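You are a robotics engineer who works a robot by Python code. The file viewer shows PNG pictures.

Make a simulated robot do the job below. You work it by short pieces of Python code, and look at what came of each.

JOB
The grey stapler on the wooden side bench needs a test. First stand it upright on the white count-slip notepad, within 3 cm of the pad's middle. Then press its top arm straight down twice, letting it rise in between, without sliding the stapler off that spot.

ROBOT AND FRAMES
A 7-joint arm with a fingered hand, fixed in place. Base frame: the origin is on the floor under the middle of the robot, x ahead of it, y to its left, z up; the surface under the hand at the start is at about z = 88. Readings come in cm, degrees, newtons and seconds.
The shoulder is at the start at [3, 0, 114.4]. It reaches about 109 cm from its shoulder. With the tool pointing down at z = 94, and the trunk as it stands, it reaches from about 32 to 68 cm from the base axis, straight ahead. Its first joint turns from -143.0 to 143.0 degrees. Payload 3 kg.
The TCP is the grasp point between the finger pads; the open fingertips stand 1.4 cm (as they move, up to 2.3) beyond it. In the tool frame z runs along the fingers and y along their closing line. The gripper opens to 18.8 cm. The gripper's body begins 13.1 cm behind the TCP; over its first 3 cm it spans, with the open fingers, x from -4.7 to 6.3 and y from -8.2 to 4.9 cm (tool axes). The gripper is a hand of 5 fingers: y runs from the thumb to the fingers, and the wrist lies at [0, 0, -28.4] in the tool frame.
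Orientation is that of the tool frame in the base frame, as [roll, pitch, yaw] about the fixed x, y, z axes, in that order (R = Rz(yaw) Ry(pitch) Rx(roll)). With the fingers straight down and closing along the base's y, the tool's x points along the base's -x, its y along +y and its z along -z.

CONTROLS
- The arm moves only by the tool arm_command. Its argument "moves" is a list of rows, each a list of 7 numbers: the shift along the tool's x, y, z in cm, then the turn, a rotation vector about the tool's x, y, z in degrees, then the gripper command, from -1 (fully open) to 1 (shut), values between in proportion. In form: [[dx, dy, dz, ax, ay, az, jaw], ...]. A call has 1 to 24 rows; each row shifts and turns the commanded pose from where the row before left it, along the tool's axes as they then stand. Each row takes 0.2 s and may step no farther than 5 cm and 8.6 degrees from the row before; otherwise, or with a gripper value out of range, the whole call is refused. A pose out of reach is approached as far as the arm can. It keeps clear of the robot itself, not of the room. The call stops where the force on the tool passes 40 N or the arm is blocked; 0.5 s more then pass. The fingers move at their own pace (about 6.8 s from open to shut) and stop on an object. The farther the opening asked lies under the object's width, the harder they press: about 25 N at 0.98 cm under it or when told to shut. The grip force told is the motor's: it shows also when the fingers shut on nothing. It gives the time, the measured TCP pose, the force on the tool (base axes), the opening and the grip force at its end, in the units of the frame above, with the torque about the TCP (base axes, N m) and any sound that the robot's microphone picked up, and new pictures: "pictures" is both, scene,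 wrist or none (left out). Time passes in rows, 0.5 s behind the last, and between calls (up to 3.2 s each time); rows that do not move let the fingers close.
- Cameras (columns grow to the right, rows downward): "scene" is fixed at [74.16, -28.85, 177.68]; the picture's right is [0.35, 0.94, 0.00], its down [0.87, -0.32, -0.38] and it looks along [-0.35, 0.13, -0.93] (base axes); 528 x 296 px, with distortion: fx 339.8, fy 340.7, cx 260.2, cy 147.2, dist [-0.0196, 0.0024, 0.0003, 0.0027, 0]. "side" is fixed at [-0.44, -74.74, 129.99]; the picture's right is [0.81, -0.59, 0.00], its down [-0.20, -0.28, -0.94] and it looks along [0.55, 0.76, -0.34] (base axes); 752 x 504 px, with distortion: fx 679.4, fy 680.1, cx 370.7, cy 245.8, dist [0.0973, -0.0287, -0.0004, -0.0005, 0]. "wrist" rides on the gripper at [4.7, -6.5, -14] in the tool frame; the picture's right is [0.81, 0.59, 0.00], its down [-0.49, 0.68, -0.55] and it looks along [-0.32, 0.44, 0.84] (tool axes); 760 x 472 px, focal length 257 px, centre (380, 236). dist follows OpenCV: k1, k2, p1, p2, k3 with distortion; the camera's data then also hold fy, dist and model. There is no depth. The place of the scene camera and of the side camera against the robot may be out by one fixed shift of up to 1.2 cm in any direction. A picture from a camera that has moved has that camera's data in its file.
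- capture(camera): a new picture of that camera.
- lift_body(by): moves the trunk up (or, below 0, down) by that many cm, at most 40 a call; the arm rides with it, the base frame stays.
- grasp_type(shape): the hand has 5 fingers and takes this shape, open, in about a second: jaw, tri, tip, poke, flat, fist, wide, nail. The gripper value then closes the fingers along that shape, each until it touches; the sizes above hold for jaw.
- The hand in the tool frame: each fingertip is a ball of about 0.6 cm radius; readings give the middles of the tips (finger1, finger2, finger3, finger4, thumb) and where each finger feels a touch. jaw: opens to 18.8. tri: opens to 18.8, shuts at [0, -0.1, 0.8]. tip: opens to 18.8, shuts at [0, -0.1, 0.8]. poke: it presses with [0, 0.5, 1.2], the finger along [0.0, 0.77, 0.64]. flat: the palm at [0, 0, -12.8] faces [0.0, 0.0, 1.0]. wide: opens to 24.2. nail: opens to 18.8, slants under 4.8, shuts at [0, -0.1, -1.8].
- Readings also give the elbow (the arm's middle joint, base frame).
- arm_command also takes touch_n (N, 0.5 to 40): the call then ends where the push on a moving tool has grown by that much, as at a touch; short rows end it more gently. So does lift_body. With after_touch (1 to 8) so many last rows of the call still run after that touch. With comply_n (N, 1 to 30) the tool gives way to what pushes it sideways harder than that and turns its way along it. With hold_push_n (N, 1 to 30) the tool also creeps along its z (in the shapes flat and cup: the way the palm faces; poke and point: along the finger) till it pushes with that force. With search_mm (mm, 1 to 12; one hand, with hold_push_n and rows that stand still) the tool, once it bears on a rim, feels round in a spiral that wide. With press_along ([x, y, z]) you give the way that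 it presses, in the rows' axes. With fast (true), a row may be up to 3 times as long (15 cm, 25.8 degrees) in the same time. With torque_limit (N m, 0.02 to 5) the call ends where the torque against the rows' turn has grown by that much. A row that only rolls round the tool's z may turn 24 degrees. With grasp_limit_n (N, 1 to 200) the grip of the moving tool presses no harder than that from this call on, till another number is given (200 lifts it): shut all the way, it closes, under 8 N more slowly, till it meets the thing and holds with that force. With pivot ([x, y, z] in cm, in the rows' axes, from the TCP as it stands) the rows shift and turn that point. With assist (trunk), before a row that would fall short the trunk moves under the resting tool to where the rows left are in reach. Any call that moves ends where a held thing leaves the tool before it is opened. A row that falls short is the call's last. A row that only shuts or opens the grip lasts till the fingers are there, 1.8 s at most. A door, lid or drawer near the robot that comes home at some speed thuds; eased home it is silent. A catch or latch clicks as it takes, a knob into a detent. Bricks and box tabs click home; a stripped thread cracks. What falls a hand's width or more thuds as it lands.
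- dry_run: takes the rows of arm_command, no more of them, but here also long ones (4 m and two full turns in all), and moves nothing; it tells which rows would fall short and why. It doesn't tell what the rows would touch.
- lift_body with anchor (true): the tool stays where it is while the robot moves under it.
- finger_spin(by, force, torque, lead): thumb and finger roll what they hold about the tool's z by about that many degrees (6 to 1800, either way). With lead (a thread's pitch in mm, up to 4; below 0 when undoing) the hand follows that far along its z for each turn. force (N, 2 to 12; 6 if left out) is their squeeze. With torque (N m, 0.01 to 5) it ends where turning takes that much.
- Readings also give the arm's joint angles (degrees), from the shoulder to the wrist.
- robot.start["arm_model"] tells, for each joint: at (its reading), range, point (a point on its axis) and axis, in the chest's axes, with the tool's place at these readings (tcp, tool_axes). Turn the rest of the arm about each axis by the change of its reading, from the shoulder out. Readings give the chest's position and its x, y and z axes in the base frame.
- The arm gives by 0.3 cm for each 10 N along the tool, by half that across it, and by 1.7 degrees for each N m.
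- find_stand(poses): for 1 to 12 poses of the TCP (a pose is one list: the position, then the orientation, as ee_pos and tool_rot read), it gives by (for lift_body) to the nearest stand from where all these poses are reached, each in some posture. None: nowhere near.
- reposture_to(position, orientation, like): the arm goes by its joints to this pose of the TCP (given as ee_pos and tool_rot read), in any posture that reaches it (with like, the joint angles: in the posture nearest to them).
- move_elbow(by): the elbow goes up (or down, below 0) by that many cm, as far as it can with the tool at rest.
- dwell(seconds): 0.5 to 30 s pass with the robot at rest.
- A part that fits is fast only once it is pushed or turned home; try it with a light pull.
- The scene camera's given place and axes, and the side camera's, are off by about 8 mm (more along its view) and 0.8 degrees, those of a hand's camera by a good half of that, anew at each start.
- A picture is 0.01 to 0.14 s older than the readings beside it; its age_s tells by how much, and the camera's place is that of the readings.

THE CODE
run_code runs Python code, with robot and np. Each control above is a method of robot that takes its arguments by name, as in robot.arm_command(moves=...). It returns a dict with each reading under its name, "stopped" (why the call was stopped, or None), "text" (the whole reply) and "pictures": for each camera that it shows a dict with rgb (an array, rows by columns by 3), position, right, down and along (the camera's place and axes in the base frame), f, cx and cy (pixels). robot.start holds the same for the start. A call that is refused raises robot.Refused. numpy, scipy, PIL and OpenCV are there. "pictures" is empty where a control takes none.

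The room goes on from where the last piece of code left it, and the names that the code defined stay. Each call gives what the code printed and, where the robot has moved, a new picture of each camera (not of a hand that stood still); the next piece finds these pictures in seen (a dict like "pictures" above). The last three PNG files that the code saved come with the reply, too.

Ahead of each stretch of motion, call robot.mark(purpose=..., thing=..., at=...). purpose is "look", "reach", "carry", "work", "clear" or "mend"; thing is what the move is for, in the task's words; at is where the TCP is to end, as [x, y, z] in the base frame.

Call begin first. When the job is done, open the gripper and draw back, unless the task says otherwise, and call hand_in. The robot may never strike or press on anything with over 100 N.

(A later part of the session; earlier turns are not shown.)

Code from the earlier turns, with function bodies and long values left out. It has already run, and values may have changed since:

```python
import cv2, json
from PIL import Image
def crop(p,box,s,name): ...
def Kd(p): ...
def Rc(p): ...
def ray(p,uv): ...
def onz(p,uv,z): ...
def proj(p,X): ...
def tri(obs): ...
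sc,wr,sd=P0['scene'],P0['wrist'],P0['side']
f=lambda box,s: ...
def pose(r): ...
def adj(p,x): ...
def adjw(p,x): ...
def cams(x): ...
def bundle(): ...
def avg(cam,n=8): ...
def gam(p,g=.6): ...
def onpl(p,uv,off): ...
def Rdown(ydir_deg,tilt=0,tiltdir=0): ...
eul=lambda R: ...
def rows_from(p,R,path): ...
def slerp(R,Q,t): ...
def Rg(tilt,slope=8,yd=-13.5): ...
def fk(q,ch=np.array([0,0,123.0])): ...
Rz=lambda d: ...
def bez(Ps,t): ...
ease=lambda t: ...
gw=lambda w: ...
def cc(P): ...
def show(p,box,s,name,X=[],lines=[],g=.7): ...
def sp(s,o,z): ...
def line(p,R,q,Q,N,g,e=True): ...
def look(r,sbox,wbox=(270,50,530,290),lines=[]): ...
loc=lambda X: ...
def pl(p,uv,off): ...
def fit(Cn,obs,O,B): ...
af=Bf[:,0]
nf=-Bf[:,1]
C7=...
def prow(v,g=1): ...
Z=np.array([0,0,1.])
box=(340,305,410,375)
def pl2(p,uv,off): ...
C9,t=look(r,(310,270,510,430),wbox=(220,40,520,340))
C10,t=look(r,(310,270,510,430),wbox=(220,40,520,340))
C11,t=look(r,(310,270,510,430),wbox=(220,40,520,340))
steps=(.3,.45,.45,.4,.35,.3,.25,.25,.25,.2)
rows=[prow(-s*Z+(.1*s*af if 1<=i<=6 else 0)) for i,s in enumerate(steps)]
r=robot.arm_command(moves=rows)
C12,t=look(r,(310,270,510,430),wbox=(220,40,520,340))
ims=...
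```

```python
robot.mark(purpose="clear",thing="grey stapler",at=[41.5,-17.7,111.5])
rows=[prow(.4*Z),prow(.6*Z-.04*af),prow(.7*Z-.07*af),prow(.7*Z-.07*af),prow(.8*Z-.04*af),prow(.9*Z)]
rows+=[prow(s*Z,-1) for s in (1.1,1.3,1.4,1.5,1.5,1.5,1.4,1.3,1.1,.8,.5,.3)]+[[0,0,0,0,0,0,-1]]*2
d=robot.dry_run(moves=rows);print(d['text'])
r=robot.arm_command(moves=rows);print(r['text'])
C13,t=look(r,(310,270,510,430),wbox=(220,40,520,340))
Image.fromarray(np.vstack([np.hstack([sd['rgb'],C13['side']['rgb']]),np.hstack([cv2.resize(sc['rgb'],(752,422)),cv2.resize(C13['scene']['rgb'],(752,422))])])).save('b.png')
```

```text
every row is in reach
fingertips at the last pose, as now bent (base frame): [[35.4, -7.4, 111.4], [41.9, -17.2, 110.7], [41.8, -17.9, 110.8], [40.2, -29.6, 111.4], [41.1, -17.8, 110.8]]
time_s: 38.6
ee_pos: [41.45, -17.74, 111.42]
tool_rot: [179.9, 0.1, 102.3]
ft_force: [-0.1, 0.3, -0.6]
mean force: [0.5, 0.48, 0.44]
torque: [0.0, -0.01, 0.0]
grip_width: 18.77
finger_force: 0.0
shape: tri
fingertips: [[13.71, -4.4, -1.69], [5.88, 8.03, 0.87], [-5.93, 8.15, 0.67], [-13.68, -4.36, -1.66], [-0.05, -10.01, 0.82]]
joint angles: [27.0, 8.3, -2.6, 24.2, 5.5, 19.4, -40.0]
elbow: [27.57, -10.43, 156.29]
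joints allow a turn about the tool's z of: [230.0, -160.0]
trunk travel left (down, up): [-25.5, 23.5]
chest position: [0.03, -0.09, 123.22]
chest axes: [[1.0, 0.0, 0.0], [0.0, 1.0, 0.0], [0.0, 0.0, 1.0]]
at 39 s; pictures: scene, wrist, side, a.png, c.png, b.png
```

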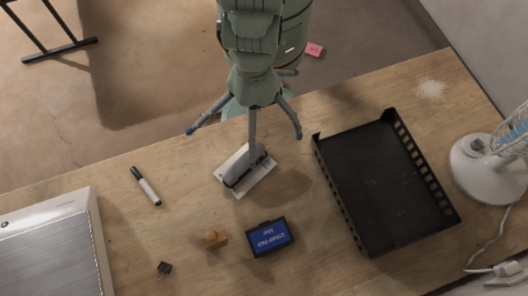

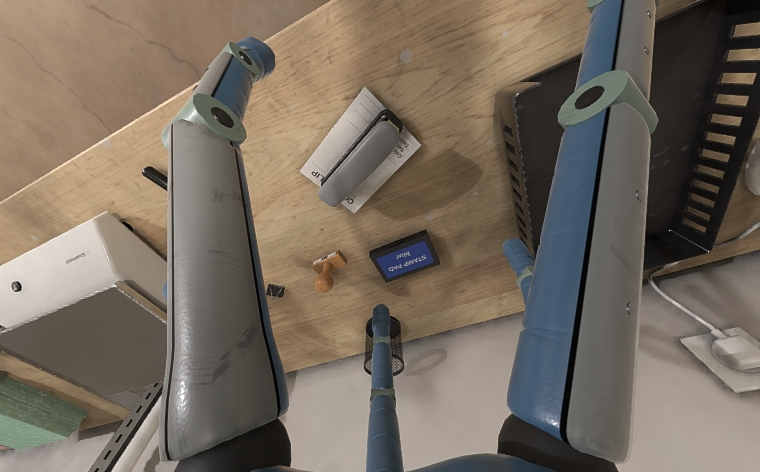

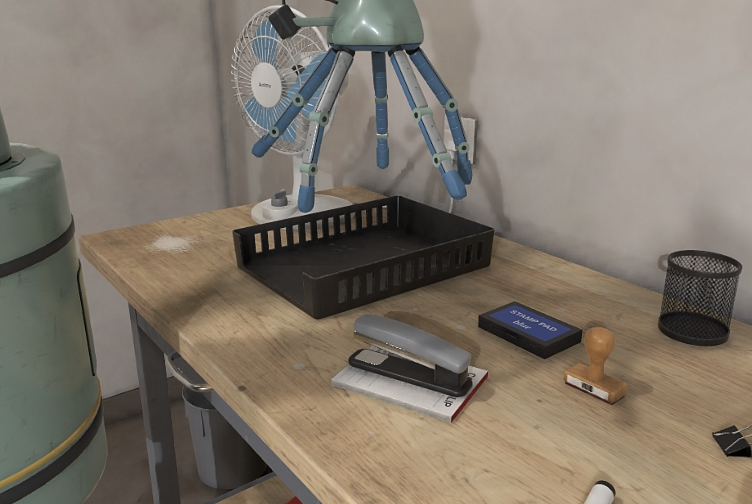

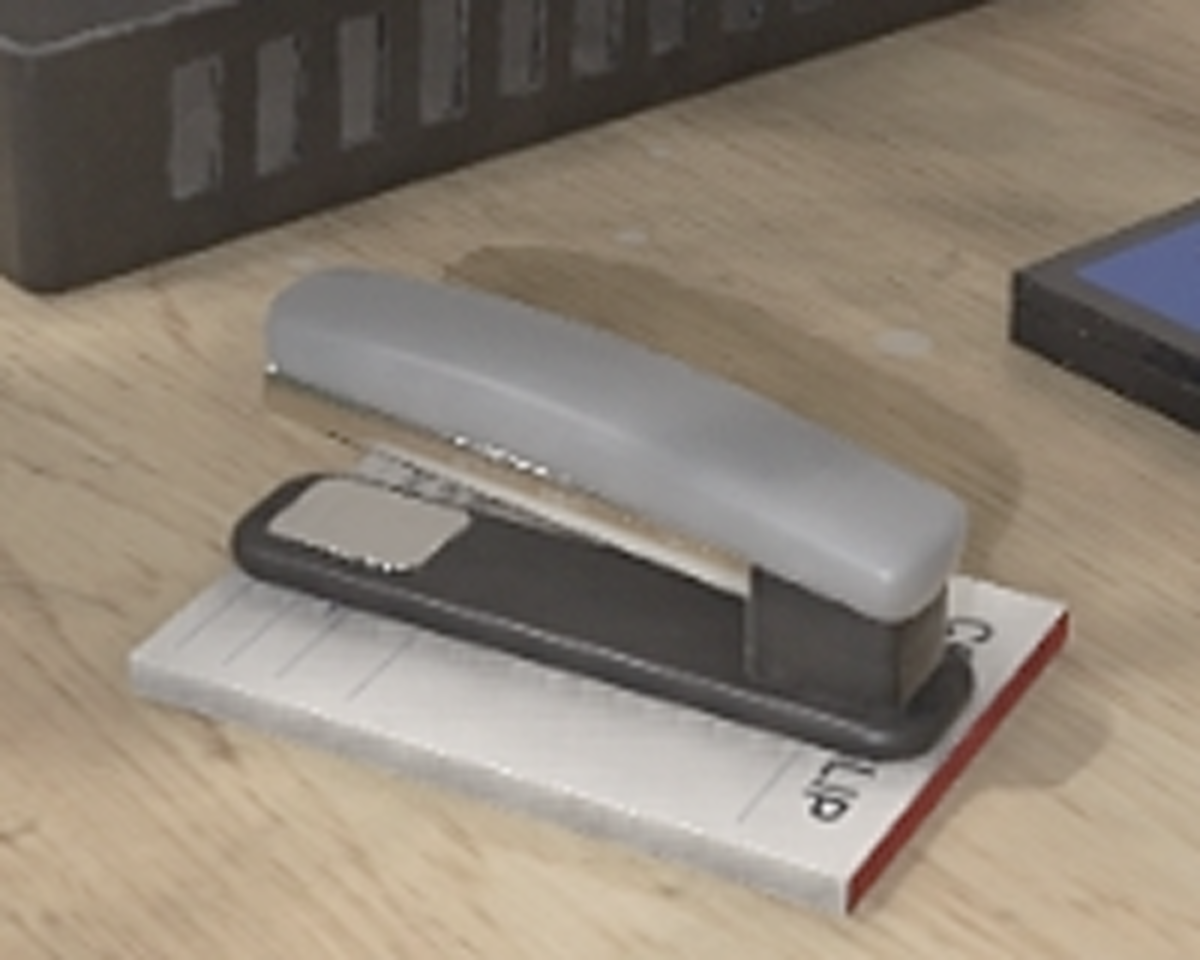

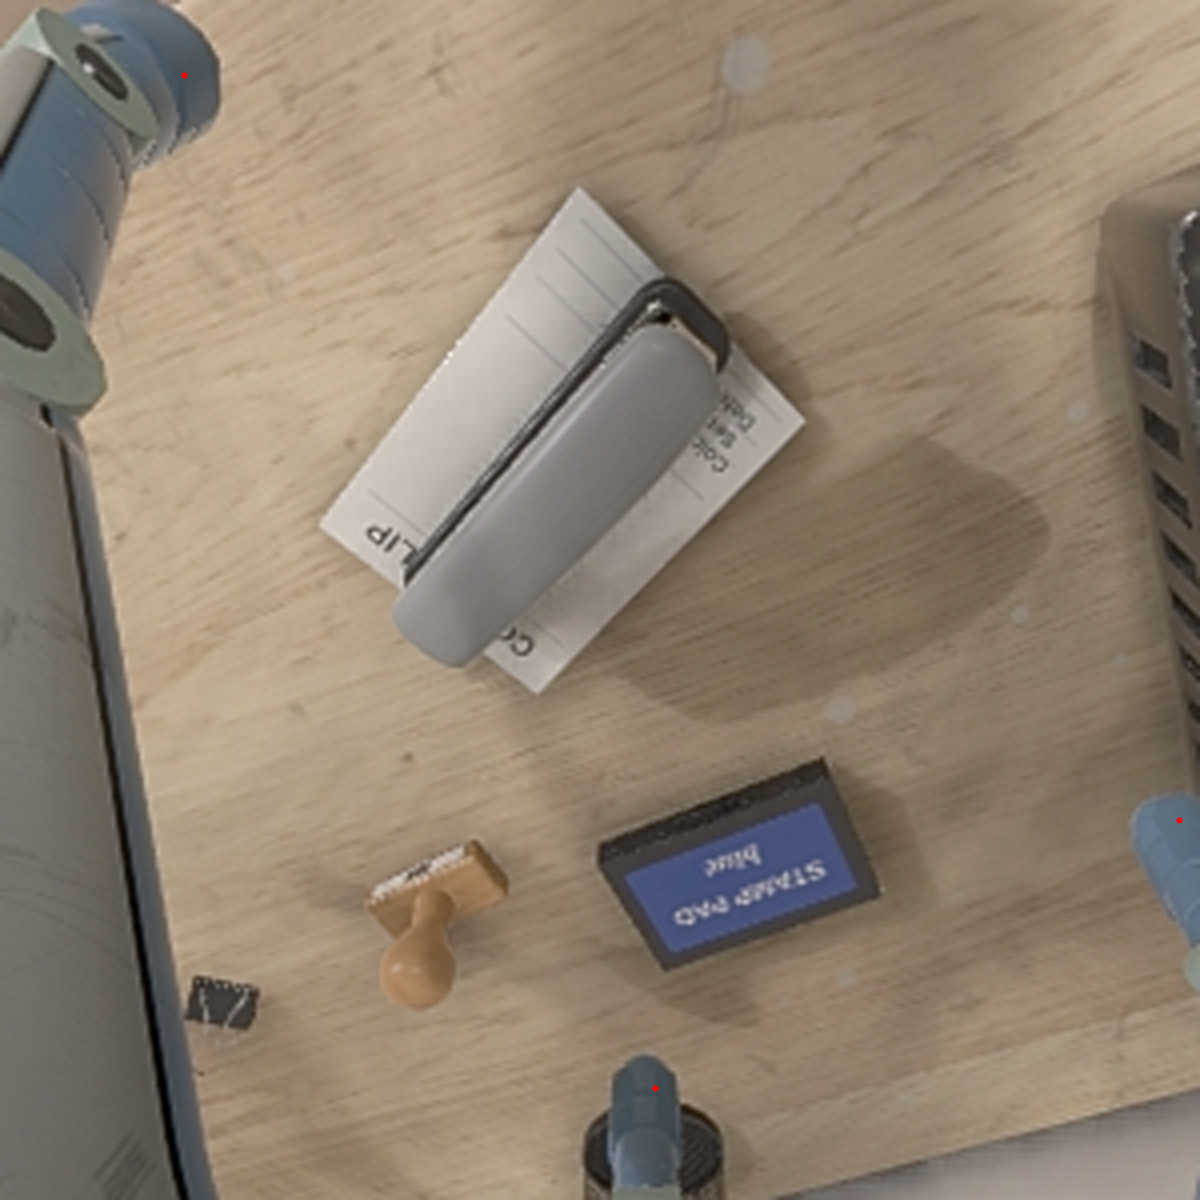

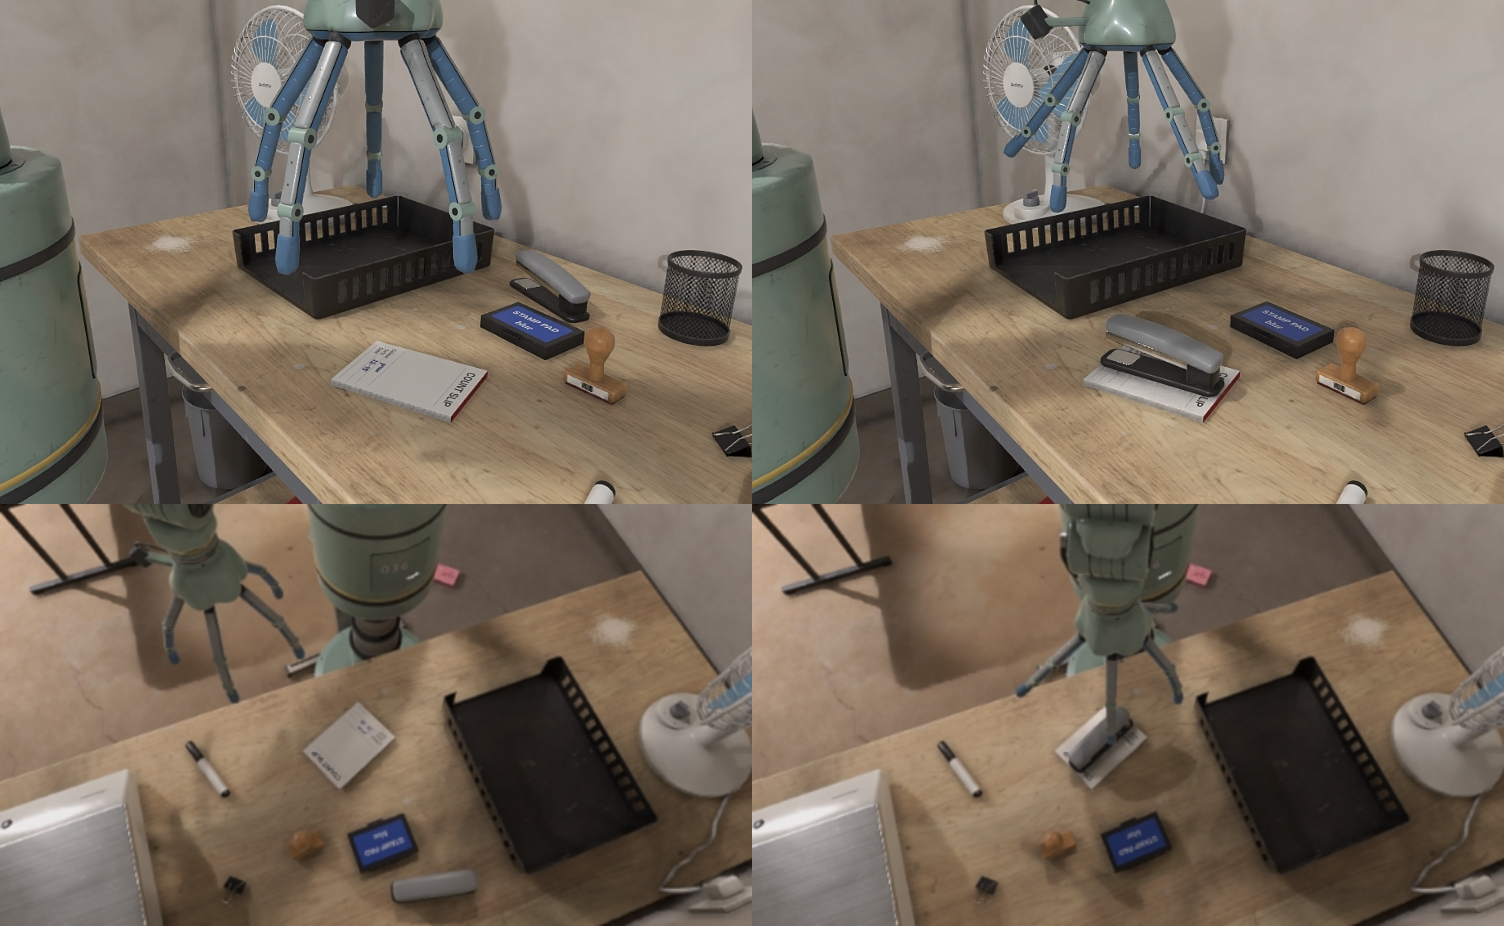

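Request:
hand_in()

```text
Handed in.
```

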